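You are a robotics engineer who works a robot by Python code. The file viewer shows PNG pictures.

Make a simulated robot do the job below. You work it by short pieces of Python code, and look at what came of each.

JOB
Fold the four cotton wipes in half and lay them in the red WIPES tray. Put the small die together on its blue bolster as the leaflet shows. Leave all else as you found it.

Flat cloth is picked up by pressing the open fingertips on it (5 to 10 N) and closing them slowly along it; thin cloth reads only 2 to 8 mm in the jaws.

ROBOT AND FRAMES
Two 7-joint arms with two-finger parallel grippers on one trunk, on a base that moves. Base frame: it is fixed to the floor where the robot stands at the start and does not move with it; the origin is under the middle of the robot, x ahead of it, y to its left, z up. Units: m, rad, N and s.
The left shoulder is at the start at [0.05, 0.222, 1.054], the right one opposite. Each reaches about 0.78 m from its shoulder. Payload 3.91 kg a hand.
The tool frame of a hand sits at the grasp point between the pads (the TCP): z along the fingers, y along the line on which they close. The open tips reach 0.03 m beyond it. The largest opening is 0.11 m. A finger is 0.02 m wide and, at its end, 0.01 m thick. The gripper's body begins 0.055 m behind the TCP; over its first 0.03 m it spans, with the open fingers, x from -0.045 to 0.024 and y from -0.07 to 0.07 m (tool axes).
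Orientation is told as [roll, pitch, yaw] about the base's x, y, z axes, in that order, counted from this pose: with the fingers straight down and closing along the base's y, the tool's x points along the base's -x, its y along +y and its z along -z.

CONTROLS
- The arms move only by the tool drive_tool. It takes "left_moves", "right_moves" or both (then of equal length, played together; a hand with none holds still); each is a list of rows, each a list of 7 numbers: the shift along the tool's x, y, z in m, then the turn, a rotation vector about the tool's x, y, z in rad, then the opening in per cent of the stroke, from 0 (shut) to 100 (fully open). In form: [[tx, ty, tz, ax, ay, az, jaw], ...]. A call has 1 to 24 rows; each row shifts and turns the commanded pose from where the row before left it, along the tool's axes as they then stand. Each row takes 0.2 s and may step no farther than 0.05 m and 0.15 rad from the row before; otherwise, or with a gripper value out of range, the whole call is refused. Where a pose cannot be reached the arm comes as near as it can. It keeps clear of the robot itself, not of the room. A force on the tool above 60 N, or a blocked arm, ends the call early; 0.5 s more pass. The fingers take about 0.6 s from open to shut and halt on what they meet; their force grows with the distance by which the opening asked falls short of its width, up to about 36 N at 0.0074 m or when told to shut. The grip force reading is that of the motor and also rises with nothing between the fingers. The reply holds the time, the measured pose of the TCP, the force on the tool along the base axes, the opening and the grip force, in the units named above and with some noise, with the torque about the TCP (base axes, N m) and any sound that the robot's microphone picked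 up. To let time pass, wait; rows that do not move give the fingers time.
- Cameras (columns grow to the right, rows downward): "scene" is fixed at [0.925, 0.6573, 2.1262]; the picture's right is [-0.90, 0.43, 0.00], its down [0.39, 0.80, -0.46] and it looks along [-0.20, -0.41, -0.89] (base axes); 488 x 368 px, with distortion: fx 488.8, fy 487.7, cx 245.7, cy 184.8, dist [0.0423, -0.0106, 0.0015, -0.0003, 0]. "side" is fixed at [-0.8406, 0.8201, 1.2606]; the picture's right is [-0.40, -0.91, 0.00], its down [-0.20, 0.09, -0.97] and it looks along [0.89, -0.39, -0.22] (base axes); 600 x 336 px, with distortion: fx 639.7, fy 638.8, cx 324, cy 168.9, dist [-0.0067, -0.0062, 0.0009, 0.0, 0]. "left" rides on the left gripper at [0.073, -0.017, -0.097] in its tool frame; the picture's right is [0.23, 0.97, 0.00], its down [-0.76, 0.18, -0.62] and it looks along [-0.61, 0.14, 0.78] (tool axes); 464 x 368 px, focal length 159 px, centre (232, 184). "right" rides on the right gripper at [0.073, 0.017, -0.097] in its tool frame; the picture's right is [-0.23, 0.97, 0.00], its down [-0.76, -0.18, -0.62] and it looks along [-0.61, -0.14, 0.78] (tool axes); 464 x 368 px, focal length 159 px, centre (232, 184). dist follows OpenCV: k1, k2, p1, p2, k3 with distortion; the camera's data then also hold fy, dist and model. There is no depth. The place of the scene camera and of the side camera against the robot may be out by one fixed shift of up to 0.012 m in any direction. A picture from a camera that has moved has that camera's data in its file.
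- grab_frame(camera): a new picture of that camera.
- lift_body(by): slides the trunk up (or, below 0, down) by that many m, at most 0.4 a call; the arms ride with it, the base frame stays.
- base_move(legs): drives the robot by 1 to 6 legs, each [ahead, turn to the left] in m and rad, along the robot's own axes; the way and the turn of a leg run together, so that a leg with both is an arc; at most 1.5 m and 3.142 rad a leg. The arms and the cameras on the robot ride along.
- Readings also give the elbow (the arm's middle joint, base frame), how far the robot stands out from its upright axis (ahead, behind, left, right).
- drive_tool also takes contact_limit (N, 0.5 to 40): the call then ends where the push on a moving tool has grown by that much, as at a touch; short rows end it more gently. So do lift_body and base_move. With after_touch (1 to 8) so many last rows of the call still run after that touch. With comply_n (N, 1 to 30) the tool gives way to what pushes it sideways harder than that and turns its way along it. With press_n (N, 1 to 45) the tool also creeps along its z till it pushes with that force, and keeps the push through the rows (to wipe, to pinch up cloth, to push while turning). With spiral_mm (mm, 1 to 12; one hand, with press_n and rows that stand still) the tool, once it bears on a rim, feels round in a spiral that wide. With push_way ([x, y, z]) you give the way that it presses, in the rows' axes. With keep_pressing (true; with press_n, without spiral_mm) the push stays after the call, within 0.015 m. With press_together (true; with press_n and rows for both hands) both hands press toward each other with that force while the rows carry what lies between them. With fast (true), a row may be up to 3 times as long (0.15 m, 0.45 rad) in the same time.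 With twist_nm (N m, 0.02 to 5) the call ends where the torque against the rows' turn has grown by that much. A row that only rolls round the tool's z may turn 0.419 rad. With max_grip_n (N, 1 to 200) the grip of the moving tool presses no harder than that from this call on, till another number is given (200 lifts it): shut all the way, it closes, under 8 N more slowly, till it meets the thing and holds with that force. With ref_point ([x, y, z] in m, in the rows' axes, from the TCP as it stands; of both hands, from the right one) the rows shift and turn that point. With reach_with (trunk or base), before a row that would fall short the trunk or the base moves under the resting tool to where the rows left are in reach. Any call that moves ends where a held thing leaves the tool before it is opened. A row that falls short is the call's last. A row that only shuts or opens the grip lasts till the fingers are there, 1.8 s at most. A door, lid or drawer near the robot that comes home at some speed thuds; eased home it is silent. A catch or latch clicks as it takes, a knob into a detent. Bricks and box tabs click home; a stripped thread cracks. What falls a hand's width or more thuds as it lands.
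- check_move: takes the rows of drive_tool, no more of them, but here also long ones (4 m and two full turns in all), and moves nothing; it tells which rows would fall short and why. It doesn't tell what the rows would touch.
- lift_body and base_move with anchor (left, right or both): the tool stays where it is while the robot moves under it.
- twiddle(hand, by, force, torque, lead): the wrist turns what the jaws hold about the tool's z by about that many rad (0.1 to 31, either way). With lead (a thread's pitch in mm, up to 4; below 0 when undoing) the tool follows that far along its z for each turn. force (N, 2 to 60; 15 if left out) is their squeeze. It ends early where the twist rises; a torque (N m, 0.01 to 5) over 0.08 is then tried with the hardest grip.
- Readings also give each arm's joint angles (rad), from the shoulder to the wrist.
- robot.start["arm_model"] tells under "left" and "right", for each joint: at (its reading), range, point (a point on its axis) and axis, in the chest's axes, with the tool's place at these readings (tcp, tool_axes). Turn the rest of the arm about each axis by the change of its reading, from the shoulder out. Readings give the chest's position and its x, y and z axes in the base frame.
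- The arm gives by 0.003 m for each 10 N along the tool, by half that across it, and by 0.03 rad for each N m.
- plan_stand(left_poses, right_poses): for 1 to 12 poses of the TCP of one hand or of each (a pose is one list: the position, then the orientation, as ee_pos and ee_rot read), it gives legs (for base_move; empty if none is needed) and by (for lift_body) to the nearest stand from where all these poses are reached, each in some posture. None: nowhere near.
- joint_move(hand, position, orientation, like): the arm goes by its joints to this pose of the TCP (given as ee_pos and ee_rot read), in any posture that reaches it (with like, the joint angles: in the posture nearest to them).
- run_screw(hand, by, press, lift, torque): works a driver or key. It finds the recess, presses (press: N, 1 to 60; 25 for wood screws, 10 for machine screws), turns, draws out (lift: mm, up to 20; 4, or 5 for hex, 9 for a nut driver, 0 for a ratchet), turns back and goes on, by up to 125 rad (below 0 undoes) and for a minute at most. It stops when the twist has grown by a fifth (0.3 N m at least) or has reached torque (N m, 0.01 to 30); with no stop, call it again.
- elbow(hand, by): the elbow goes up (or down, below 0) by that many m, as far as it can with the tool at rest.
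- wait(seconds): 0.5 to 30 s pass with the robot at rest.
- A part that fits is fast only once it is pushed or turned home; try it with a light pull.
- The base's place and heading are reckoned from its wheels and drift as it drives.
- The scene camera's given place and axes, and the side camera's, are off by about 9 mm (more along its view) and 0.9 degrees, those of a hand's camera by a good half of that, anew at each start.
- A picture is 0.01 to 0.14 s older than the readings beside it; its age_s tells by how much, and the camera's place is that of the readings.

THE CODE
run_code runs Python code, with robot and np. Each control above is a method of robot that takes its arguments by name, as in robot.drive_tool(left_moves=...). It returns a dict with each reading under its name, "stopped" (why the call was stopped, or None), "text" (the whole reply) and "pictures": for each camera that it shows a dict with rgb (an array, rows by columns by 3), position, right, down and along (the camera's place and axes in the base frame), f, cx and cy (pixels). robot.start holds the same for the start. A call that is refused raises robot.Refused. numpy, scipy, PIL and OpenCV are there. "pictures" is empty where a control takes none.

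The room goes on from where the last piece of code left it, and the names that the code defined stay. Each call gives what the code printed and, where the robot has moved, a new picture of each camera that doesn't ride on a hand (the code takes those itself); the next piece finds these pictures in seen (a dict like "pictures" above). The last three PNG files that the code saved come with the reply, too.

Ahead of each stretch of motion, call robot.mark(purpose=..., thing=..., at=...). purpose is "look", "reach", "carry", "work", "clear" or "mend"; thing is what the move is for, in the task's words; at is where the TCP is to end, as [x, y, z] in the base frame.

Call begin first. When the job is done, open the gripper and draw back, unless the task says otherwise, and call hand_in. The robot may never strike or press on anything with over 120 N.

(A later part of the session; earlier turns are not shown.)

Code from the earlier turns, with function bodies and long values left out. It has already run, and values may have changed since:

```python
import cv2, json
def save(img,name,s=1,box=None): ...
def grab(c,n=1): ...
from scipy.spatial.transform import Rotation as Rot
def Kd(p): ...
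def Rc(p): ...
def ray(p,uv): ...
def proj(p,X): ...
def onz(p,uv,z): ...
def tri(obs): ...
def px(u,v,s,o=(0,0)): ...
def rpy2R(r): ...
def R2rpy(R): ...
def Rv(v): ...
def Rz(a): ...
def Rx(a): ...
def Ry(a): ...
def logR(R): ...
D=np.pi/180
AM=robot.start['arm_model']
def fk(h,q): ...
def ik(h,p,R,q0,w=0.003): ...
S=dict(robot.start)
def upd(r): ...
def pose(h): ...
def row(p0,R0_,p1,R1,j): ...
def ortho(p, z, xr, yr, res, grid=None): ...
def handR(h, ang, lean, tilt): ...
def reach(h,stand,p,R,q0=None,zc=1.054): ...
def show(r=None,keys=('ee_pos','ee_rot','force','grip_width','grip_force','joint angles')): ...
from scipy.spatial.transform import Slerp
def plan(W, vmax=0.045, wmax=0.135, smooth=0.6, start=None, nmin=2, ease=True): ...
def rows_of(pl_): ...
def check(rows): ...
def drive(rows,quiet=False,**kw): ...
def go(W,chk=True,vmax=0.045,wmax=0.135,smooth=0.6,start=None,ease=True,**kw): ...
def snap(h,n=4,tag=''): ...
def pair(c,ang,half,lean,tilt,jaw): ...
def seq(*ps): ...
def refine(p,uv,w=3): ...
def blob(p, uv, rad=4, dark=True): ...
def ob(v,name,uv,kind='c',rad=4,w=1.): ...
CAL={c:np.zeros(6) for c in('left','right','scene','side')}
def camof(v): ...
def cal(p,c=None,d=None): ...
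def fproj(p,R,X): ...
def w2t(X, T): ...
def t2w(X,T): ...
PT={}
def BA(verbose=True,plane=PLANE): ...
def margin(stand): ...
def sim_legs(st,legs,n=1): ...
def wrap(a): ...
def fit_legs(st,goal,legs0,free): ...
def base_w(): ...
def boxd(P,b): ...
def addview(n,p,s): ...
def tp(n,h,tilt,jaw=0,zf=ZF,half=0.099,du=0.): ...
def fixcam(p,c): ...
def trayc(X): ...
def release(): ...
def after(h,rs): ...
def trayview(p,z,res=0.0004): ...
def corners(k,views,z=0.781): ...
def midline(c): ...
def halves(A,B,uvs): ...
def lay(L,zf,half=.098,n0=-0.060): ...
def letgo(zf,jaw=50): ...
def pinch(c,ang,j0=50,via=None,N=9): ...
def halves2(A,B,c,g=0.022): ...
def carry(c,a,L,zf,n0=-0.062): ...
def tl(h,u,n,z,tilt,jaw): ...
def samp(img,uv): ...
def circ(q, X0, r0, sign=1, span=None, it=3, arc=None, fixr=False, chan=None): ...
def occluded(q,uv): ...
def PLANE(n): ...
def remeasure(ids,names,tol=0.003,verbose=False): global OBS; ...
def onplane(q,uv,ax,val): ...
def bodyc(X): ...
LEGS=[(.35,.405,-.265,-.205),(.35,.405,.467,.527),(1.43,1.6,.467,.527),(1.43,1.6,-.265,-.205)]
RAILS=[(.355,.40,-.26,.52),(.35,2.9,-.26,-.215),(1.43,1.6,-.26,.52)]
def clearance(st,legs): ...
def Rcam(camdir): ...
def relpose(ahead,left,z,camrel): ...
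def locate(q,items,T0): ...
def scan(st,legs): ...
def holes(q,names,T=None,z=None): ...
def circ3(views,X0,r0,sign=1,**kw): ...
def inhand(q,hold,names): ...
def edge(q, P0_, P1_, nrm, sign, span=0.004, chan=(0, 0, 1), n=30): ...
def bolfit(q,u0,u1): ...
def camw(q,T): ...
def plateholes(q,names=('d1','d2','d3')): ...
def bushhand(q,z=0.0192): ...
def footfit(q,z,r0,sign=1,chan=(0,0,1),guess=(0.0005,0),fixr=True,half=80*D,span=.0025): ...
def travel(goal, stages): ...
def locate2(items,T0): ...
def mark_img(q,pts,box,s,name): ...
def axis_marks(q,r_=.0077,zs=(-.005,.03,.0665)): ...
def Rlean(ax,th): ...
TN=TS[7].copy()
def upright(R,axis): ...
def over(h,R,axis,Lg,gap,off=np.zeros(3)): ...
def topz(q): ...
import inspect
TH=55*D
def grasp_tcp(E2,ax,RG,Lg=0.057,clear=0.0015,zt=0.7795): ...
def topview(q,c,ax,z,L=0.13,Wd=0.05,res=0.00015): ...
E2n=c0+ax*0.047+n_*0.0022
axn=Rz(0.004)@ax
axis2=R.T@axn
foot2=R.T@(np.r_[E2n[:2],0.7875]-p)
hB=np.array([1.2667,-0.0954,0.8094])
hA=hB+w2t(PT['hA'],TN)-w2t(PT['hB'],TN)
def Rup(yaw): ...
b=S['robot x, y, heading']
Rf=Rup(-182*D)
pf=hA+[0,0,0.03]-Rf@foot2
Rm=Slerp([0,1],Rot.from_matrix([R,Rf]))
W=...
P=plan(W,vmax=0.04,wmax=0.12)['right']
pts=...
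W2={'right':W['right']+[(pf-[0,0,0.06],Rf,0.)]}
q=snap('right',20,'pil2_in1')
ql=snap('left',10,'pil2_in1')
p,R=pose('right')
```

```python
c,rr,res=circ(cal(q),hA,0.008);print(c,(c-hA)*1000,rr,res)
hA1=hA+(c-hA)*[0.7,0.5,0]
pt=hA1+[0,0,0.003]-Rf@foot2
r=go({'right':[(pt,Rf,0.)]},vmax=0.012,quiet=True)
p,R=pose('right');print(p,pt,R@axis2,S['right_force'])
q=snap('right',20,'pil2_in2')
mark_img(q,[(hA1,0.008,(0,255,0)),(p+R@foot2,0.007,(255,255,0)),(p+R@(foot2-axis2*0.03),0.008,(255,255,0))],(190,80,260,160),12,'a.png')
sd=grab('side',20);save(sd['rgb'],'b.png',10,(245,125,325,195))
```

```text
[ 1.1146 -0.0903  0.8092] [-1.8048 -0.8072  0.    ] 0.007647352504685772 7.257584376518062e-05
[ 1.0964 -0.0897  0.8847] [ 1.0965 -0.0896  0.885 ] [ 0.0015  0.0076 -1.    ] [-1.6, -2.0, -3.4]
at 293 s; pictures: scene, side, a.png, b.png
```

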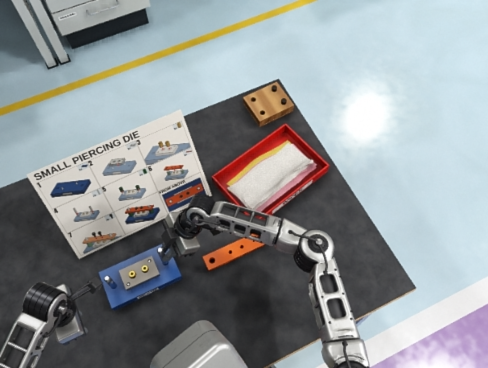

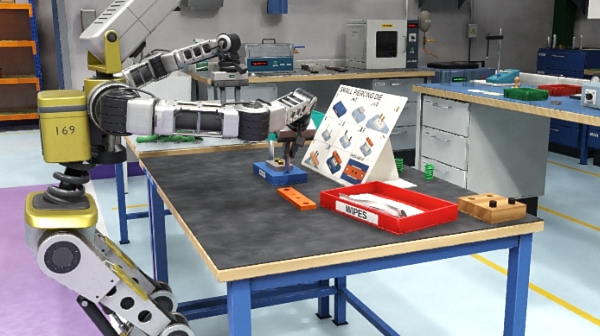

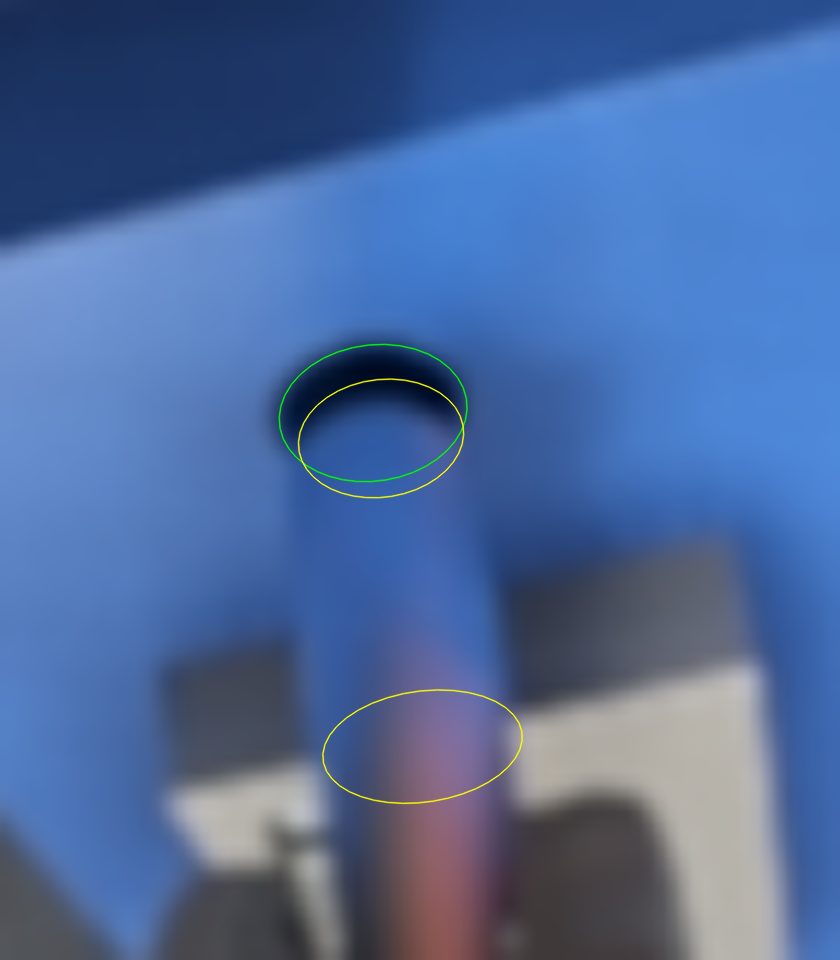

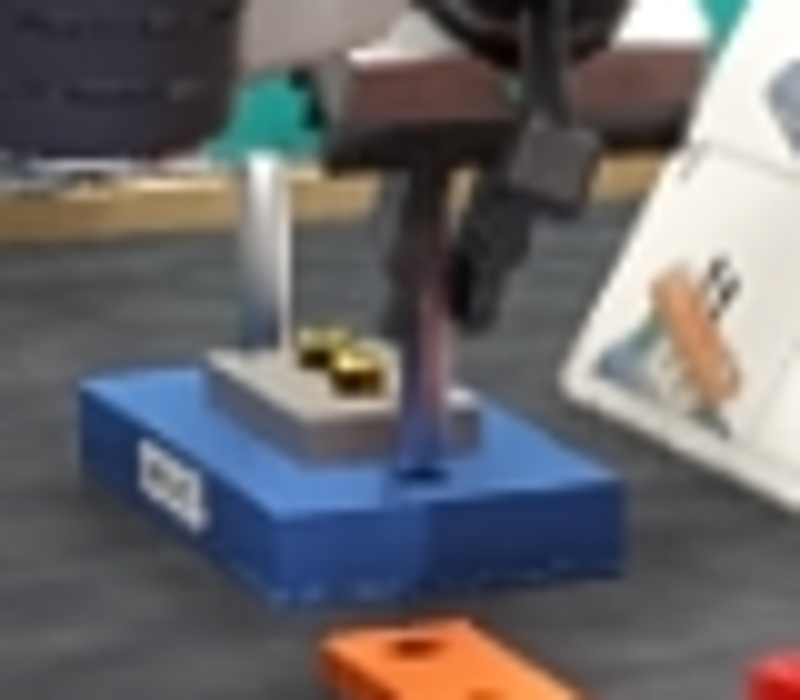

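```python
p,R=pose('right');f0=np.array(S['right_force'])
d=R.T@np.array([0,0,-1.])
r=drive({'right':[list(d*0.004)+[0,0,0,0.]]*8},contact_limit=8)
p1,R1=pose('right');print(p1,(p1-p)*1000,np.array(S['right_force'])-f0,S['right_grip_width'],'foot z',(p1+R1@foot2)[2])
q=snap('right',12,'pil2_in3')
mark_img(q,[(hA1,0.008,(0,255,0))],(180,80,280,200),8,'a.png')
sd=grab('side',20);save(sd['rgb'],'b.png',10,(245,125,325,195))
```

```text
note: {"right joints allow a turn about the tool's z of": [0.698, -5.236], 'stops so far': 1}
[ 1.0962 -0.0897  0.8561] [ -0.2   0.  -28.6] [-1.6  1.1  6.5] 0.015 foot z 0.7833067649792368
at 295 s; pictures: scene, side, a.png, b.png
```

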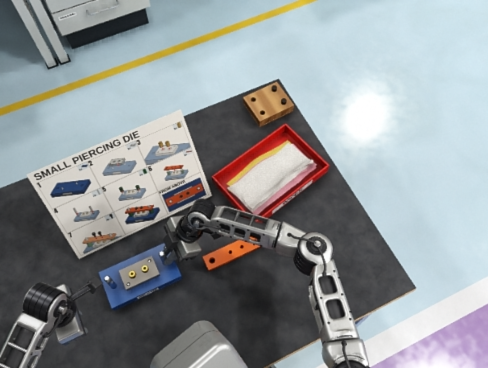

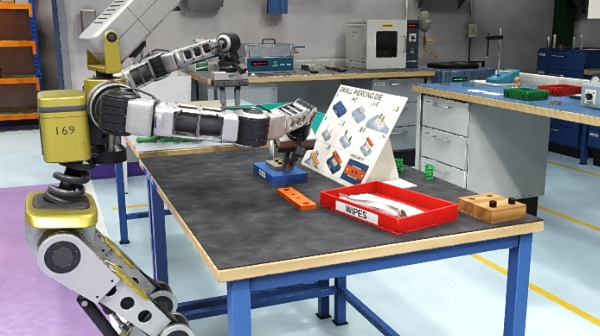

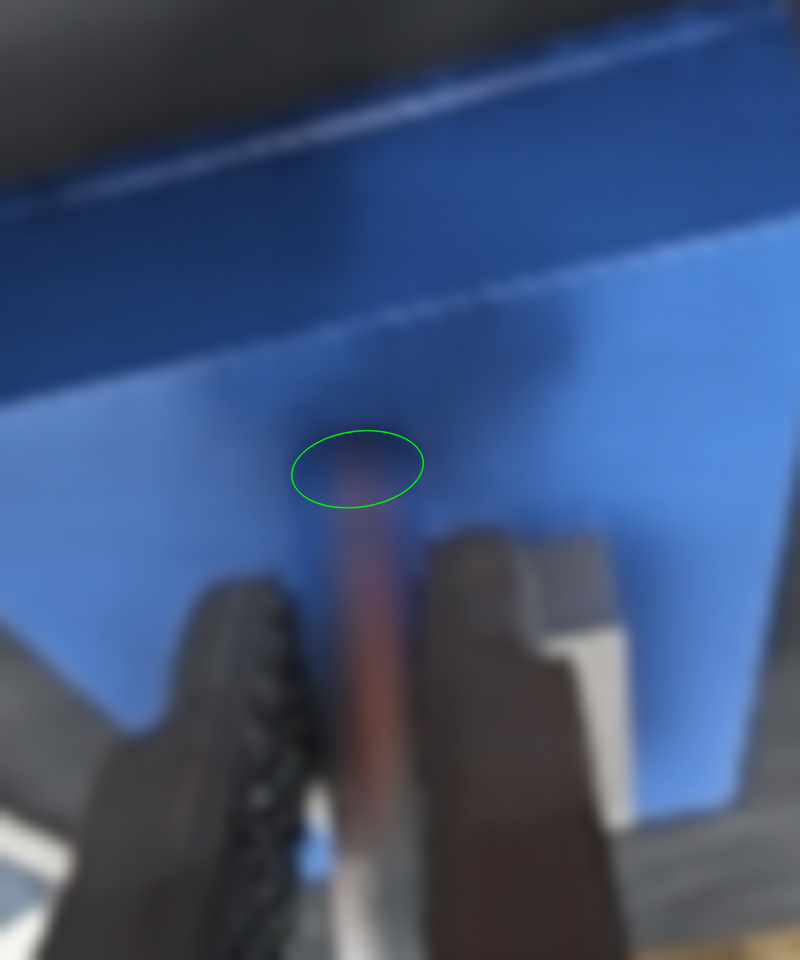

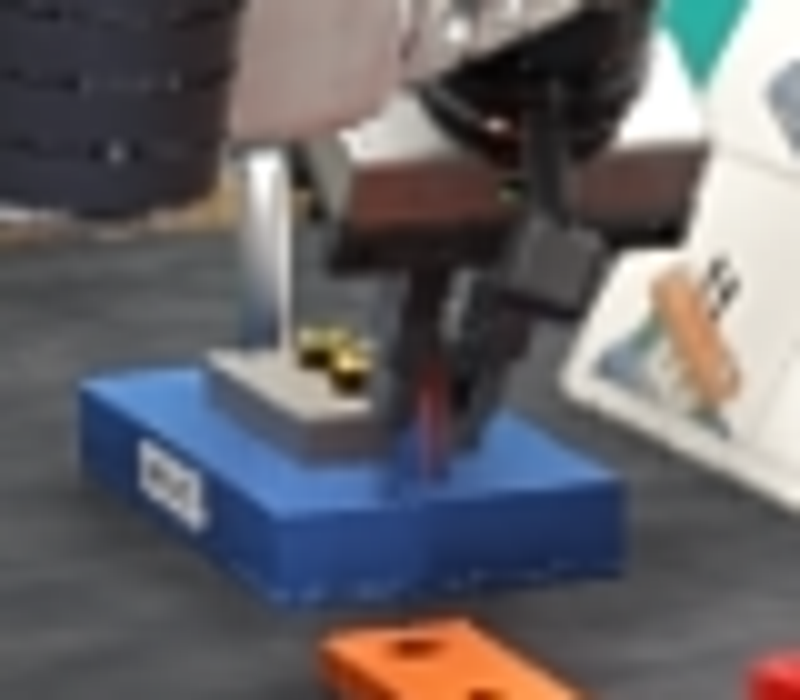

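```python
p,R=pose('right');d=R.T@np.array([0,0,-1.])
robot.mark(purpose='work',thing='second pillar: press home',at=p.tolist())
r=drive({'right':[[0,0,0,0,0,0,0.]]*4},press_n=18,push_way=d.tolist(),quiet=True)
p1,R1=pose('right');print(p1,(p1-p)*1000,np.array(S['right_force'])-f0,S['right_grip_width'])
print(LEGS,RAILS)
```

```text
[ 1.0961 -0.0896  0.8558] [-0.1  0.1 -0.3] [-3.9  1.5 19. ] 0.015
[(0.35, 0.405, -0.265, -0.205), (0.35, 0.405, 0.467, 0.527), (1.43, 1.6, 0.467, 0.527), (1.43, 1.6, -0.265, -0.205)] [(0.355, 0.4, -0.26, 0.52), (0.35, 2.9, -0.26, -0.215), (1.43, 1.6, -0.26, 0.52)]
at 296 s; pictures: scene, side
```

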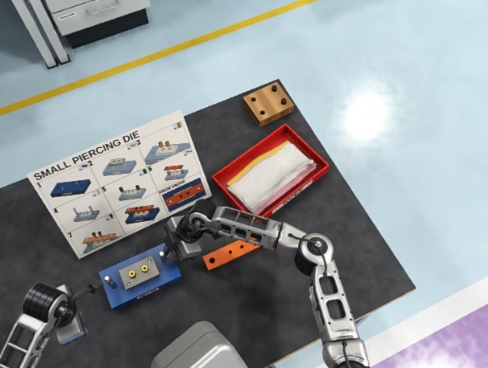

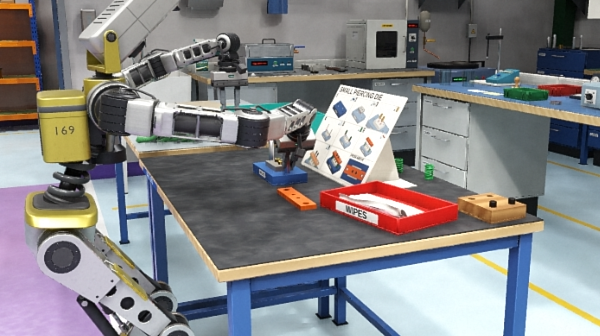

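```python
TS37=37*D
def rel_lean(ahead,left,z,yaw=0.,th=TS37):
    b=S['robot x, y, heading'];a=b[2]+yaw
    return np.array([b[0],b[1],0])+Rz(b[2])@[ahead,left,z],Rlean(np.array([np.cos(a),np.sin(a),0]),th)
p,R=pose('right');pl,Rl=pose('left')
pRt,RRt=rel_lean(0.44,-0.16,0.96,8*D);pLt,RLt=rel_lean(0.44,0.16,0.96,-8*D)
p_a=p-R[:,2]*0.05+[0,0,0.015]
W={'right':[(p_a,R,36.),(pRt,RRt,45.)],'left':[(pl,Rl,28.),(pLt,RLt,45.)]}
print(check(rows_of(plan(W))))
print(t2w(pRt,TN),t2w(pLt,TN))
st=base_w()
legs0=[[-.30,-90*D],[.72,0],[.707,90*D],[.70,0],[.785,90*D],[.2,50*D]]
goal=np.array([0.62,-0.68,50*D])
legs=fit_legs(st,goal,legs0,[(1,0),(3,0),(5,1)]);print(np.round(legs,3),clearance(st,legs),scan(st,legs))
sc=grab('scene',3);im=sc['rgb'].copy();im=cv2.resize(im,None,fx=2,fy=2)
scc=cal(sc,'scene') if 'scene' in CAL else sc
for x,y,t in sim_legs(st,legs,6):
    P=np.c_[np.array([[.21,.22],[.21,-.22],[-.29,-.22],[-.29,.22]])@Rz(t)[:2,:2].T+[x,y],np.zeros(4)]
    cv2.polylines(im,[np.round(proj(scc,P)*2).astype(np.int32)],True,(255,0,0),1)
save(im,'a.png')
for h,sp,yw in [('left',[0.817,-0.251,0.83],60),('right',[0.948,-0.218,0.83],80)]:
    print(h,reach(h,goal,np.array(sp),Rlean(np.array([np.cos(yw*D),np.sin(yw*D),0]),TS37),np.array([1.5,0.8,-1.5,1.5,-1.2,1.0,1.0 if h=='right' else -1.])))
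```

```text
every row is in reach
[0.7649 0.2789 0.96  ] [1.0849 0.28   0.96  ]
[[-0.3   -1.571]
 [ 0.725  0.   ]
 [ 0.707  1.571]
 [ 0.721  0.   ]
 [ 0.785  1.571]
 [ 0.2    0.869]] {'hip': np.float64(0.179), 'knee': np.float64(0.18), 'low': np.float64(0.156)} (array([0.286, 0.294, 0.342, 0.271, 0.201, 0.339, 0.212, 0.162, 0.162, 0.152, 0.154, 0.173, 0.19 , 0.189, 0.192, 0.189, 0.187, 0.196, 0.222, 0.257, 0.28 ,
       0.236, 0.192, 0.152, 0.118]), np.float64(0.37))
left (array([ 1.0636,  0.6283, -1.2814,  2.1111, -2.5868,  1.7118,  1.4543]), np.float64(9.673179439951227e-05), np.float64(0.0008898914182982919))
right (array([ 1.56  ,  0.2113, -1.7972,  1.4116, -2.0541,  0.8792,  0.911 ]), np.float64(2.585110165517679e-05), np.float64(0.00031412875769293704))
at 296 s; pictures: scene, side, a.png
```

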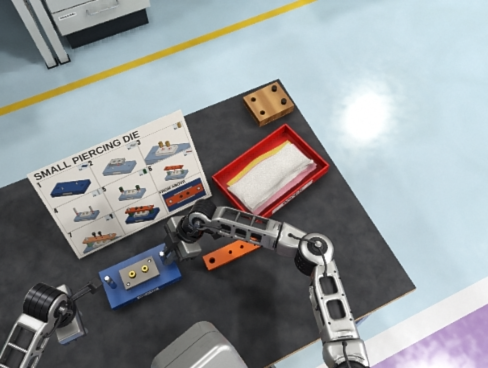

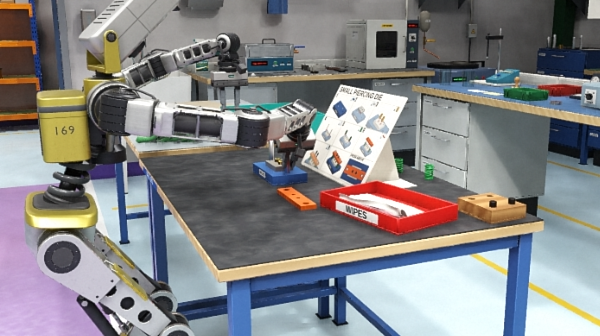

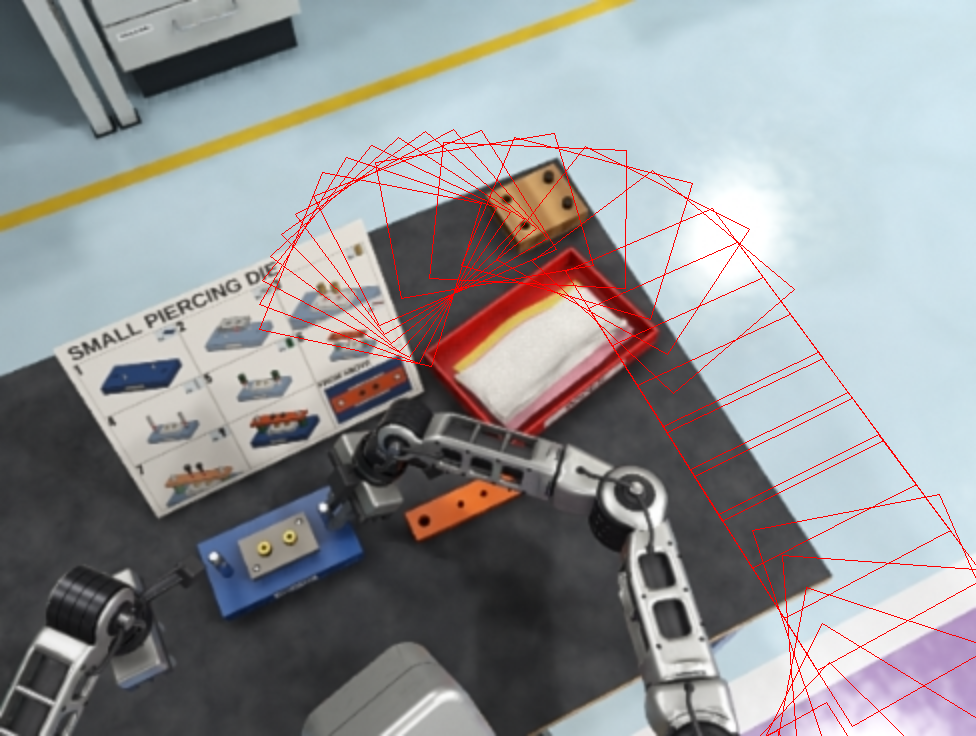

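```python
p,R=pose('right');u=R.T@np.array([0,0,1.])
robot.mark(purpose='clear',thing='second pillar in the bolster',at=pRt.tolist())
r=drive({'right':[list(u*0.005)+[0,0,0,0.],list(u*0.004)+[0,0,0,0.],[0,0,0,0,0,0,36.],[0,0,0,0,0,0,36.]]},quiet=True)
print(pose('right')[0],S['right_force'],S['right_grip_width'])
p,R=pose('right');pl,Rl=pose('left')
W={'right':[(p-R[:,2]*0.055+[0,0,0.015],R,36.),(pRt,RRt,45.)],'left':[(pl,Rl,28.),(pLt,RLt,45.)]}
r=go(W,quiet=True)
print(S['right_joint angles'],S['left_joint angles'],S['stands out'])
q=snap('right',10,'pil2_done');ql=snap('left',10,'pil2_done')
save(q['rgb'],'a.png',2);save(ql['rgb'],'b.png',2)
sd=grab('side',20);save(sd['rgb'],'c.png',10,(245,125,325,195))
```

```text
[ 1.0971 -0.089   0.853 ] [-2.1, -1.6, -1.6] 0.0399
[1.81, 0.944, -1.592, 2.265, -1.962, 1.377, 1.232] [1.738, 0.932, -1.515, 2.267, -1.981, 1.421, 1.227] [0.47, 0.29, 0.51, 0.51]
at 301 s; pictures: scene, side, a.png, b.png, c.png
```

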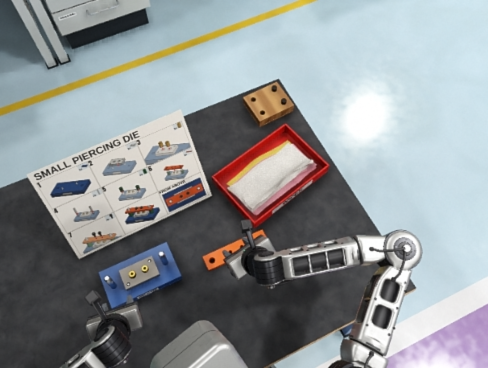

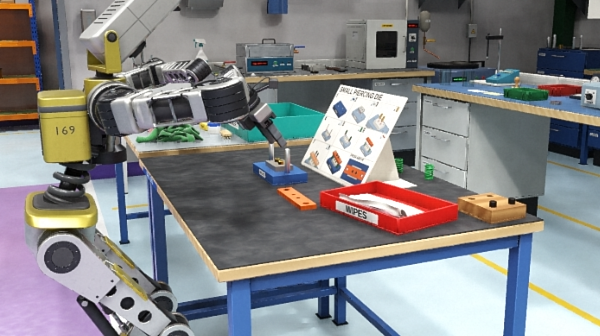

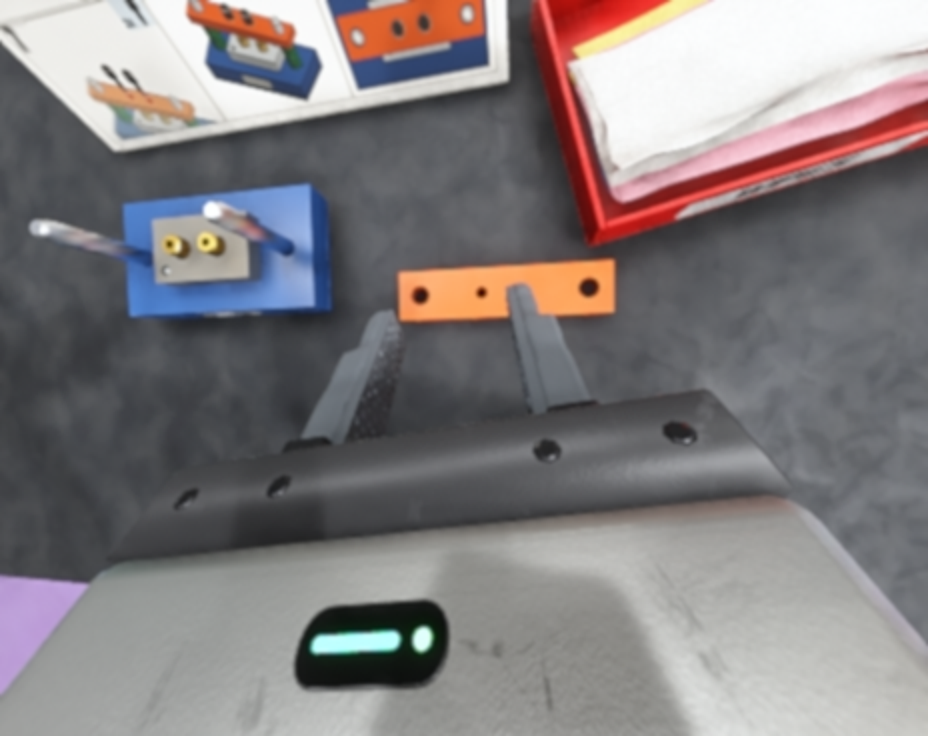

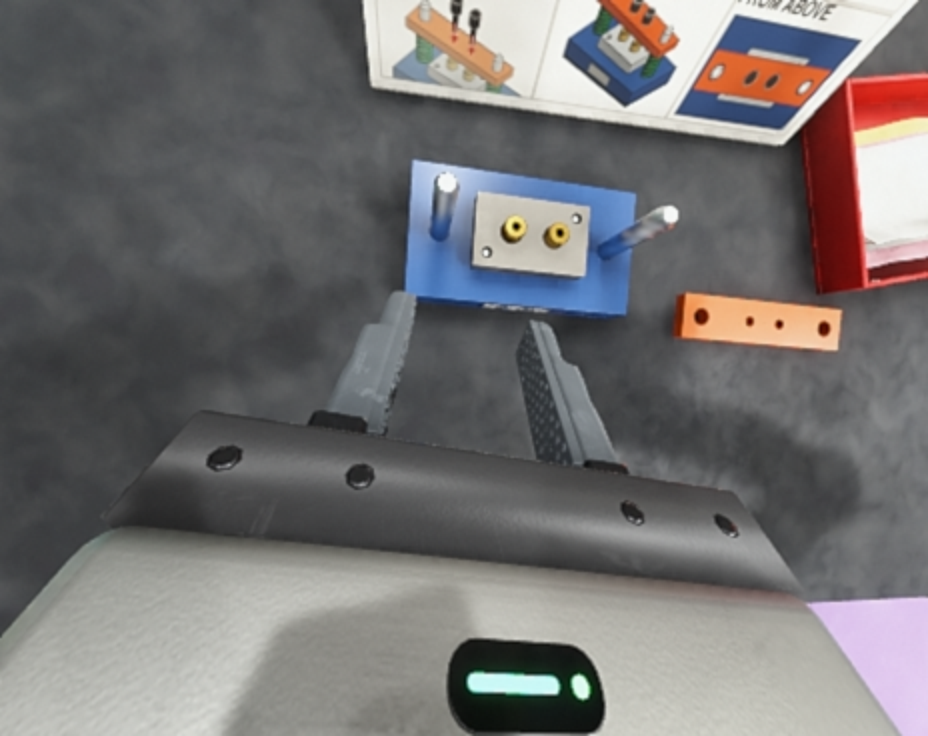

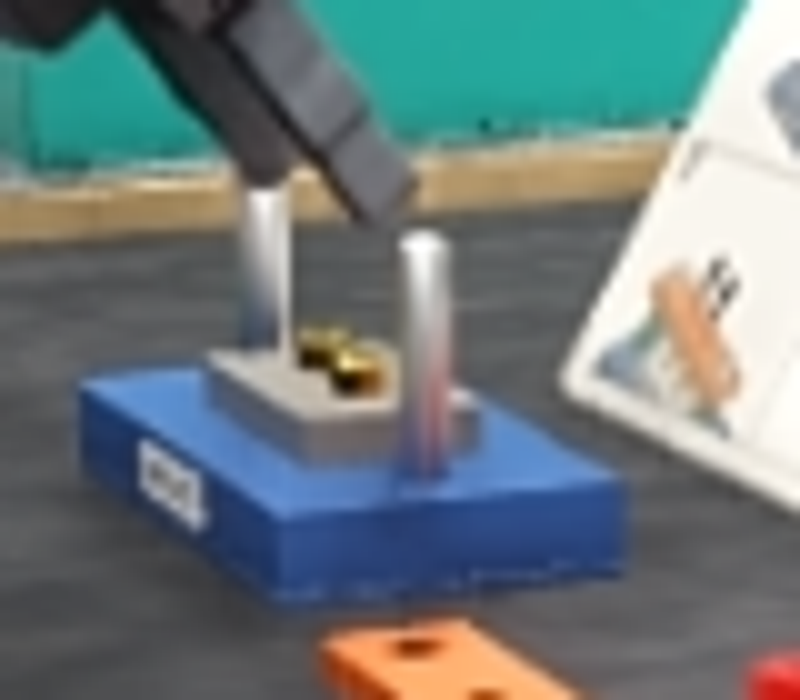

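```python
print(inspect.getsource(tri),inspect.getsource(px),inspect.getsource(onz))
save(ql['rgb'],'a.png',8,(195,70,355,165));save(q['rgb'],'b.png',8,(10,85,170,165))
```

```text
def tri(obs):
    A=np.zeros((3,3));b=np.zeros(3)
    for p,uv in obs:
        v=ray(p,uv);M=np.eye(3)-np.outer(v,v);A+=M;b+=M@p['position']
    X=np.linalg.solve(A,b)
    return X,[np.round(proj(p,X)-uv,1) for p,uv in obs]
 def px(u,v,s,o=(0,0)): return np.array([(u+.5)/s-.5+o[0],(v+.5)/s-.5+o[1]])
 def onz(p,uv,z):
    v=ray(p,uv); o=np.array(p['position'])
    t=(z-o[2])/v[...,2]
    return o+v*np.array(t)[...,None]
at 301 s; pictures: a.png, b.png
```

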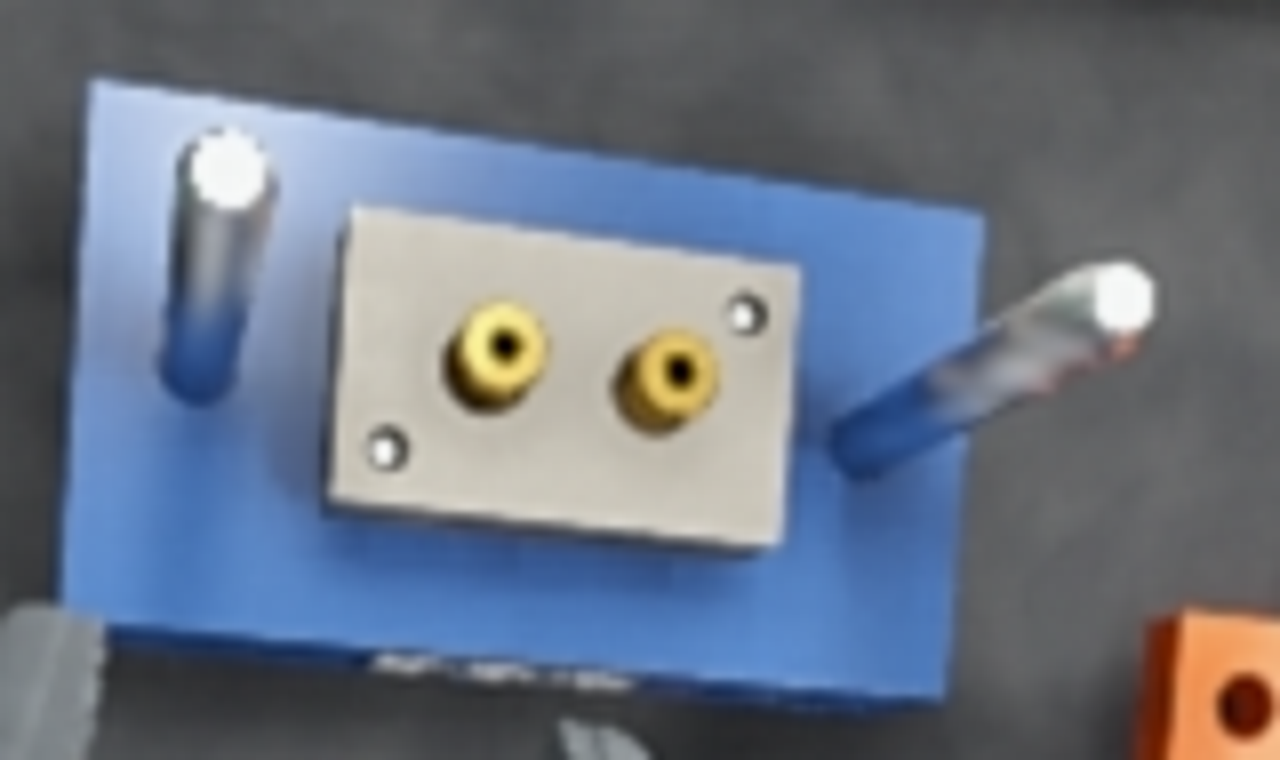

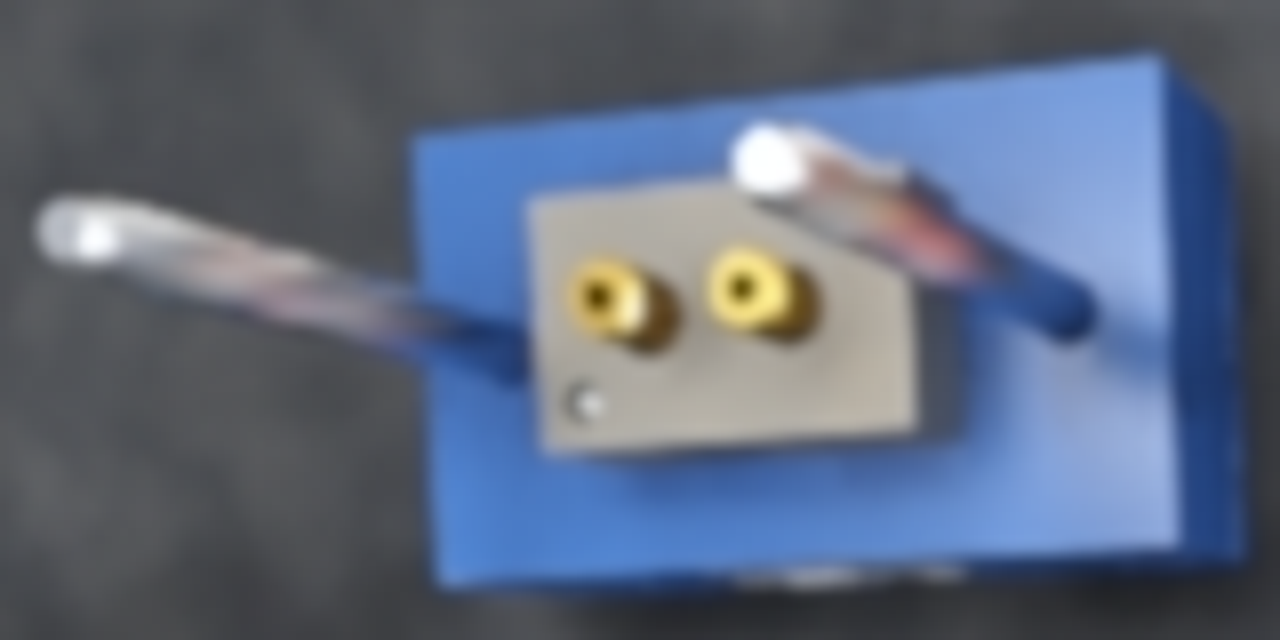

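```python
oL=(195,70);oR=(10,85)
for n,a_,b_ in [('topB',(229,168),(66,232)),('topA',(1122,298),(766,159)),('bushB',(505,345),(598,296)),('bushA',(679,370),(742,287)),('bol',(91,79),(413,136)),('bol2',(985,214),(1160,54)),('bol3',(944,697),(1180,545)),('bol4',(62,617),(440,585))]:
    X,e=tri([(cal(ql),px(*a_,8,oL)),(cal(q),px(*b_,8,oR))]);print(n,X.round(4),t2w(X,TN).round(4),e)
    if n in('topA','topB','bushA','bushB'): PT[n]=t2w(X,TN)
```

```text
topB [ 1.2667 -0.0983  0.883 ] [1.0927 0.1695 0.883 ] [array([ 0.1, -1.1]), array([0.6, 0.8])]
topA [ 1.1164 -0.0914  0.8833] [0.9422 0.1714 0.8833] [array([ 0.5, -1.3]), array([0.5, 1.2])]
bushB [ 1.2088 -0.0958  0.8352] [1.0347 0.1702 0.8352] [array([ 0.2, -1.2]), array([0.4, 1. ])]
bushA [ 1.173  -0.0935  0.8352] [0.9988 0.1712 0.8352] [array([ 0.2, -1.1]), array([0.4, 1. ])]
bol [ 1.2904 -0.1549  0.8069] [1.1183 0.1138 0.8069] [array([ 0. , -1.3]), array([0.6, 1. ])]
bol2 [ 1.0887 -0.1455  0.8075] [0.9163 0.1164 0.8075] [array([ 0.4, -1.2]), array([0.4, 1.2])]
bol3 [ 1.0941 -0.0352  0.8074] [0.918  0.2268 0.8074] [array([ 0.2, -0.8]), array([0.1, 0.8])]
bol4 [ 1.2946 -0.0437  0.808 ] [1.1187 0.2251 0.808 ] [array([ 0. , -0.8]), array([0.2, 0.7])]
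at 301 s; pictures: none, as the robot has not moved
```

```python
TOLD7=dict(hA=hA1,hB=hB)
robot.mark(purpose='reach',thing='the two green springs behind the leaflet',at=w2t([0.817,-0.251,0.83],TN).tolist())
r=upd(robot.base_move(legs=legs[:3]+[[0.26,0]]));print(r['stopped'],base_w(),S['robot x, y, heading'])
ql=snap('left',4,'T8a');q=snap('right',4,'T8a')
def show_pts(q,names,T,s=2,name='a.png'):
    im=cv2.resize(q['rgb'],None,fx=s,fy=s,interpolation=cv2.INTER_CUBIC)
    for n in names:
        X=w2t(PT[n],T)
        if (X-q['position'])@q['along']<0.02: continue
        uv=(proj(cal(q),X)+.5)*s-.5
        if np.abs(uv).max()<5000:
            cv2.drawMarker(im,tuple(np.round(uv).astype(int).tolist()),(0,255,0),cv2.MARKER_CROSS,8,1);cv2.putText(im,n,(int(uv[0])+4,int(uv[1])-4),0,.4,(0,255,0),1)
    save(im,name)
show_pts(ql,['tab_nr','blk_fl','blk_fr','blk_nl','blk_nr','pun1','pun2','tray_nr','tray_fr'],TN,2.5)
```

```text
None [-0.0236  0.1899 -1.5494] [0.1517, -0.0405, -1.583]
at 314 s; pictures: scene, side, a.png
```

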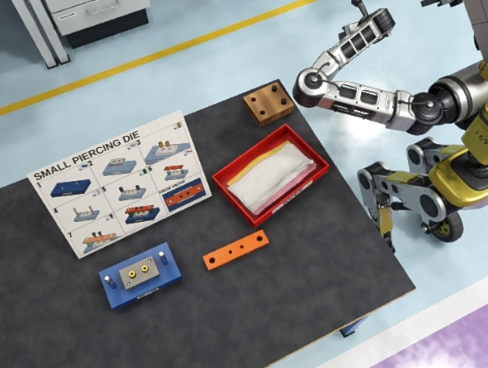

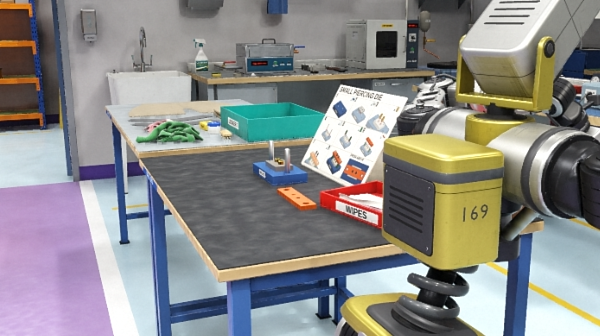

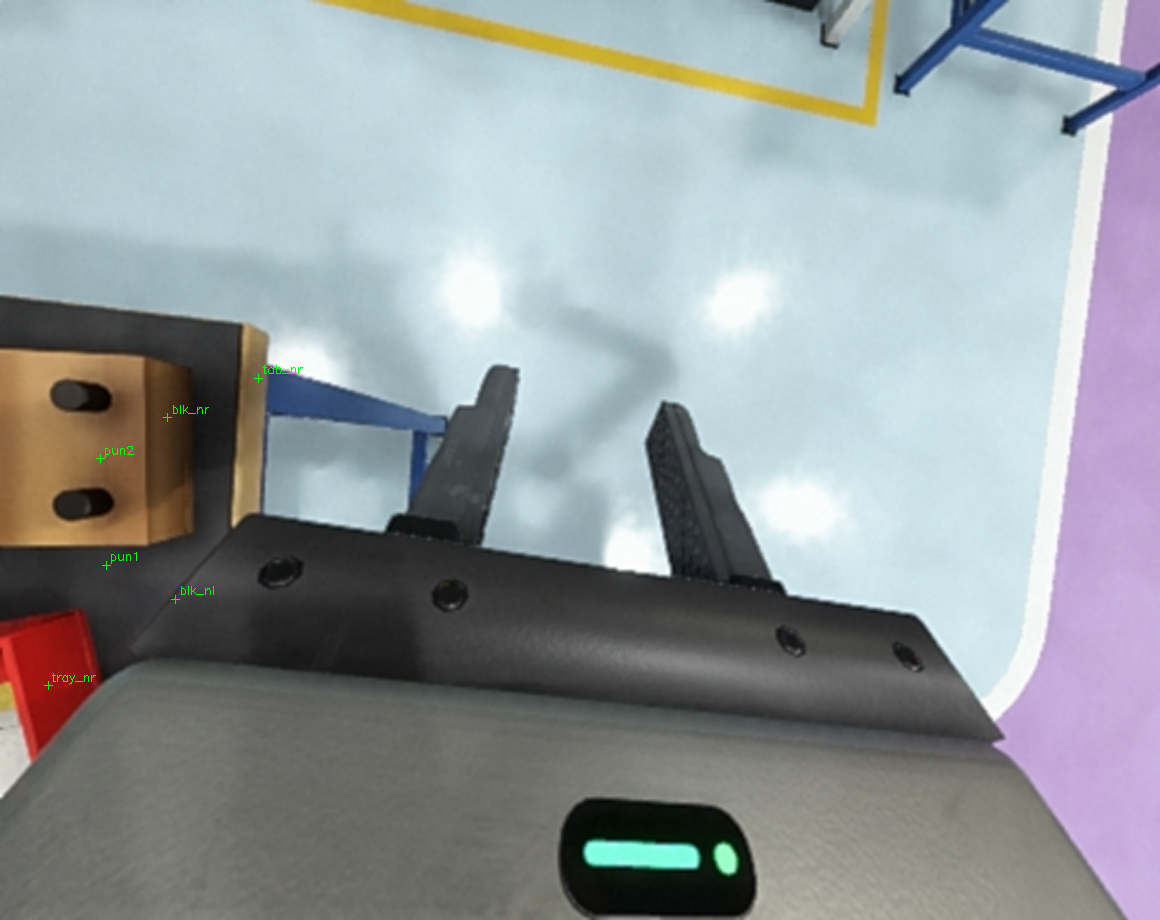

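```python
T8=locate2([(ql,PT['tab_nr'],px(243,324,2.5)),(ql,PT['blk_nr'],px(146,357,2.5)),(ql,PT['blk_nl'],px(146,543,2.5)),(ql,PT['tray_nr'],px(2,650,2.5))],TN)
TN=T8;print(base_w())
for uv in [(902,92),(1068,131),(830,45),(875,124)]: print(t2w(onz(cal(ql),px(*uv,2.5),0.),TN))
for n,uv in [('pun2',(66,395)),('pun1',(68,505))]:
    for z in (0.825,0.835): print(n,z,t2w(onz(cal(ql),px(*uv,2.5),z),TN))
st=base_w();goal=np.array([0.62,-0.68,50*D])
legs=fit_legs(st,goal,[[.42,0],[.72,90*D],[.2,50*D]],[(0,0),(1,0),(2,1)]);print(np.round(legs,3),clearance(st,legs),scan(st,legs))
print(sim_legs(st,legs))
```

```text
T [ 0.2014 -0.3025 -0.0647] res [-1.7  3.3 -1.7  2.6 -0.7  2.4  3.  -7.7]
[-0.0519  0.2069 -1.5183]
[-0.8419 -1.3636  0.    ]
[-1.441  -1.3768  0.    ]
[-0.5949 -1.4397  0.    ]
[-0.7672 -1.2552  0.    ]
pun2 0.825 [ 0.3983 -0.2195  0.825 ]
pun2 0.835 [ 0.3885 -0.2195  0.835 ]
pun1 0.825 [ 0.3941 -0.1591  0.825 ]
pun1 0.835 [ 0.3844 -0.1615  0.835 ]
[[0.552 0.   ]
 [0.701 1.571]
 [0.2   0.82 ]] {'hip': np.float64(0.183), 'knee': np.float64(0.187), 'low': np.float64(0.157)} (array([0.176, 0.169, 0.157, 0.161, 0.168, 0.202, 0.238, 0.269, 0.276, 0.233, 0.191, 0.152, 0.118]), np.float64(0.377))
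[[-0.0519  0.2069 -1.5183]
 [-0.0229 -0.3446 -1.5183]
 [ 0.446  -0.7668  0.0525]
 [ 0.62   -0.68    0.8727]]
at 314 s; pictures: none, as the robot has not moved
```

```python
c=cal(ql)
a1=onz(c,px(243,324,2.5),0.7795);a2=onz(c,px(0,297,2.5),0.7795);a3=onz(c,px(232,520,2.5),0.7795)
print(np.arctan2(*(a2-a1)[[1,0]]),np.arctan2(*(a3-a1)[[1,0]])-np.pi/2)
y1=onz(c,px(405,14,2.5),0);y2=onz(c,px(865,114,2.5),0);print(np.arctan2(*(y1-y2)[[1,0]]))
w1=onz(c,px(1100,0,2.5),0);w2=onz(c,px(1028,600,2.5),0);print(np.arctan2(*(w2-w1)[[1,0]])-np.pi/2)
T8=locate2([(ql,PT['tab_nr'],px(243,324,2.5)),(ql,PT['blk_nr'],px(146,357,2.5)),(ql,PT['blk_nl'],px(146,543,2.5)),(ql,PT['pun2'],px(66,395,2.5)),(ql,PT['pun1'],px(68,505,2.5))],TN)
```

```text
-0.04081332859386562 -0.04545431076813977
-0.03791898760065535
-0.03956618175723747
T [ 0.2053 -0.3107 -0.0753] res [-1.2  1.5 -1.3  0.3 -1.3  0.1  1.7 -0.7  1.6 -1. ]
at 314 s; pictures: none, as the robot has not moved
```

```python
def setT(Xw,Xt,th):
    d=Xt-w2t(Xw,[0,0,th]);return np.array([d[0],d[1],th])
TN=setT(PT['tab_nr'],a1,-0.04);print(TN,base_w())
st=base_w()
legs=fit_legs(st,goal,[[.42,0],[.72,90*D],[.2,50*D]],[(0,0),(1,0),(2,1)]);print(np.round(legs,3),clearance(st,legs),scan(st,legs)[0].min())
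r=upd(robot.base_move(legs=legs[:2]));print(r['stopped'],base_w(),S['robot x, y, heading'])
ql=snap('left',4,'T8b');q=snap('right',4,'T8b')
PT['spr1']=np.array([0.817,-0.251,0.828]);PT['spr2']=np.array([0.948,-0.218,0.828])
show_pts(ql,['tab_nr','spr1','spr2','blk_fl','blk_fr'],TN,2.5)
```

```text
[ 0.1878 -0.2963 -0.04  ] [-0.0376  0.2224 -1.543 ]
[[0.545 0.   ]
 [0.715 1.571]
 [0.2   0.845]] {'hip': np.float64(0.181), 'knee': np.float64(0.184), 'low': np.float64(0.154)} 0.118
None [ 0.4298 -0.7675 -0.038 ] [0.5792, -1.0483, -0.078]
at 321 s; pictures: scene, side, a.png
```

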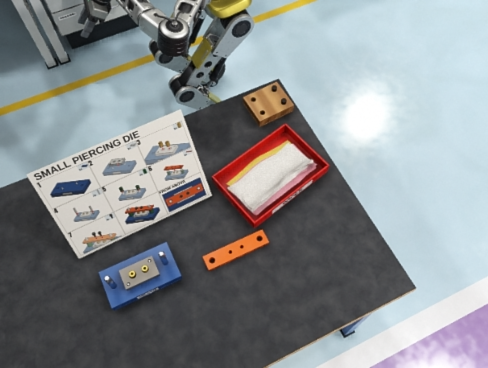

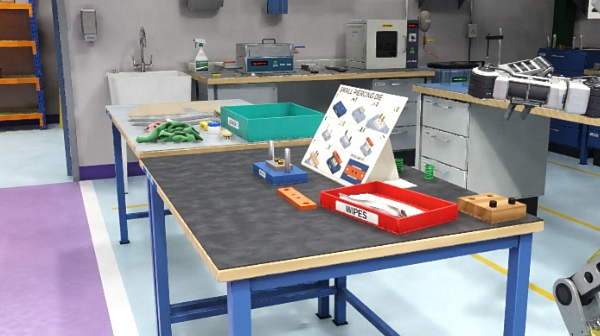

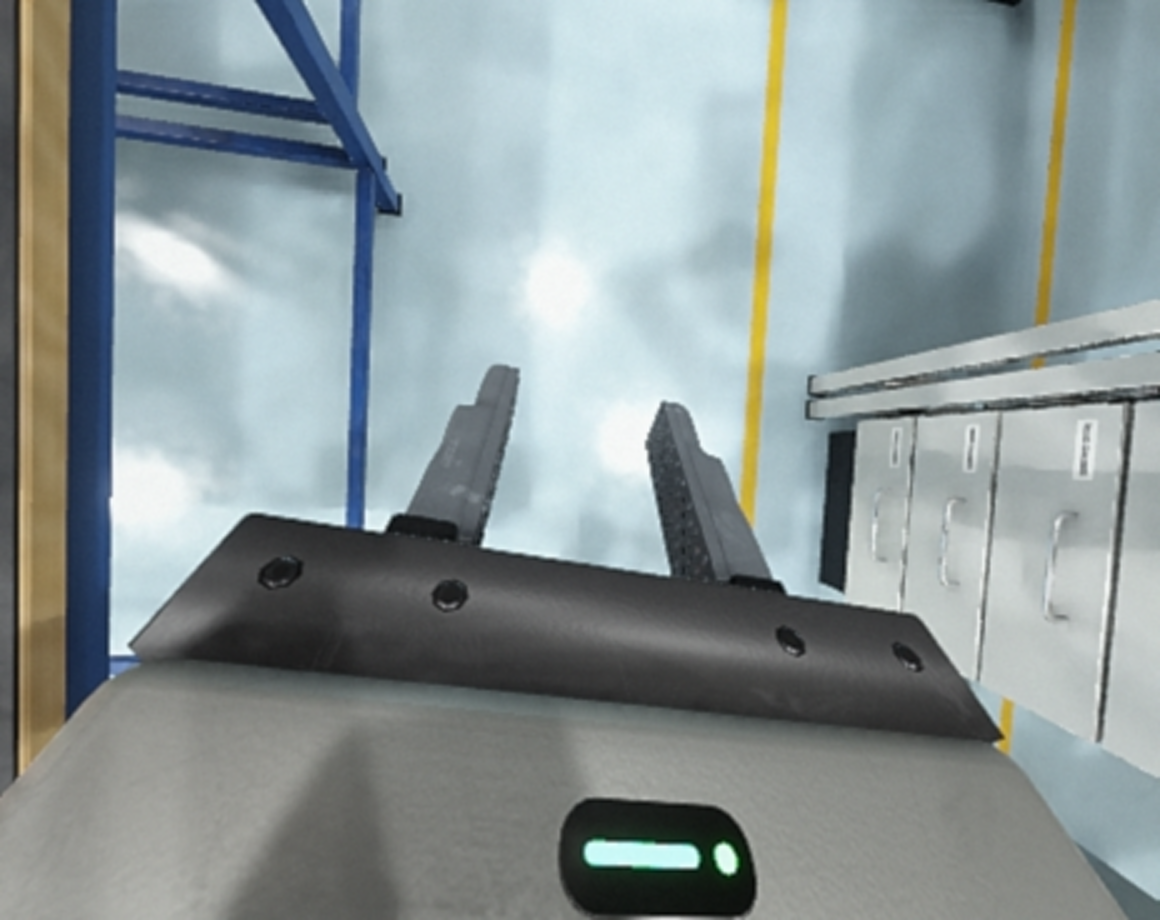

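```python
c=cal(ql)
e1=onz(c,px(19,5,2.5),0.7795);e2=onz(c,px(18,770,2.5),0.7795);th=np.arctan2(*(e1-e2)[[1,0]]);print(th,t2w(e1,TN),t2w(e2,TN))
y1=onz(c,px(779,5,2.5),0);y2=onz(c,px(749,510,2.5),0);print(np.arctan2(*(y1-y2)[[1,0]]))
scc=cal(sc,'scene')
fw=[onz(scc,px(105,134,2),0.),onz(scc,px(130,124,2),0.)];ft=[onz(c,px(809,384,2.5),0),onz(c,px(808,409,2.5),0)]
print(fw,[t2w(f,TN) for f in ft])
T_=setT(np.mean(fw,0),np.mean(ft,0),th);print(T_,t2w(e1,T_),t2w(e2,T_))
```

```text
-0.08469240519069506 [ 1.1449 -0.2978  0.7795] [ 0.6595 -0.2761  0.7795]
-0.07349859996324835
[array([ 1.0878, -1.4262,  0.    ]), array([ 1.0164, -1.4304,  0.    ])] [array([ 1.061 , -1.4355,  0.    ]), array([ 0.9874, -1.435 ,  0.    ])]
[ 0.233  -0.2955 -0.0847] [ 1.1218 -0.2866  0.7795] [ 0.636  -0.2866  0.7795]
at 321 s; pictures: none, as the robot has not moved
```

```python
TN=setT(np.mean(fw,0)+[0,0.008,0],np.mean(ft,0),-0.08);st=base_w();print(st)
legs=[[0.21,50*D-st[2]]];e=sim_legs(st,legs)[-1];print(e,clearance(st,legs),scan(st,legs))
print('left hand',e[:2]+Rz(e[2])[:2,:2]@[0.44,0.16],'right',e[:2]+Rz(e[2])[:2,:2]@[0.44,-0.16])
r=upd(robot.base_move(legs=legs));print(r['stopped'],base_w(),S['robot x, y, heading'])
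ql=snap('left',8,'T8c');q=snap('right',8,'T8c')
show_pts(ql,['tab_nr','spr1','spr2','blk_fl','blk_fr','tray_fr','hA','hB'],TN,2.5)
show_pts(q,['tab_nr','spr1','spr2','blk_fl','blk_fr'],TN,2.5,'b.png')
```

```text
[ 0.4315 -0.7769  0.002 ]
[ 0.6158 -0.6907  0.8727] {'hip': np.float64(0.312), 'knee': np.float64(0.266), 'low': np.float64(0.243)} (array([0.293, 0.251, 0.206, 0.165, 0.128]), np.float64(0.431))
left hand [ 0.776  -0.2508] right [ 1.0212 -0.4565]
None [ 0.613  -0.6908  0.823 ] [0.767, -0.977, 0.743]
at 324 s; pictures: scene, side, a.png, b.png
```

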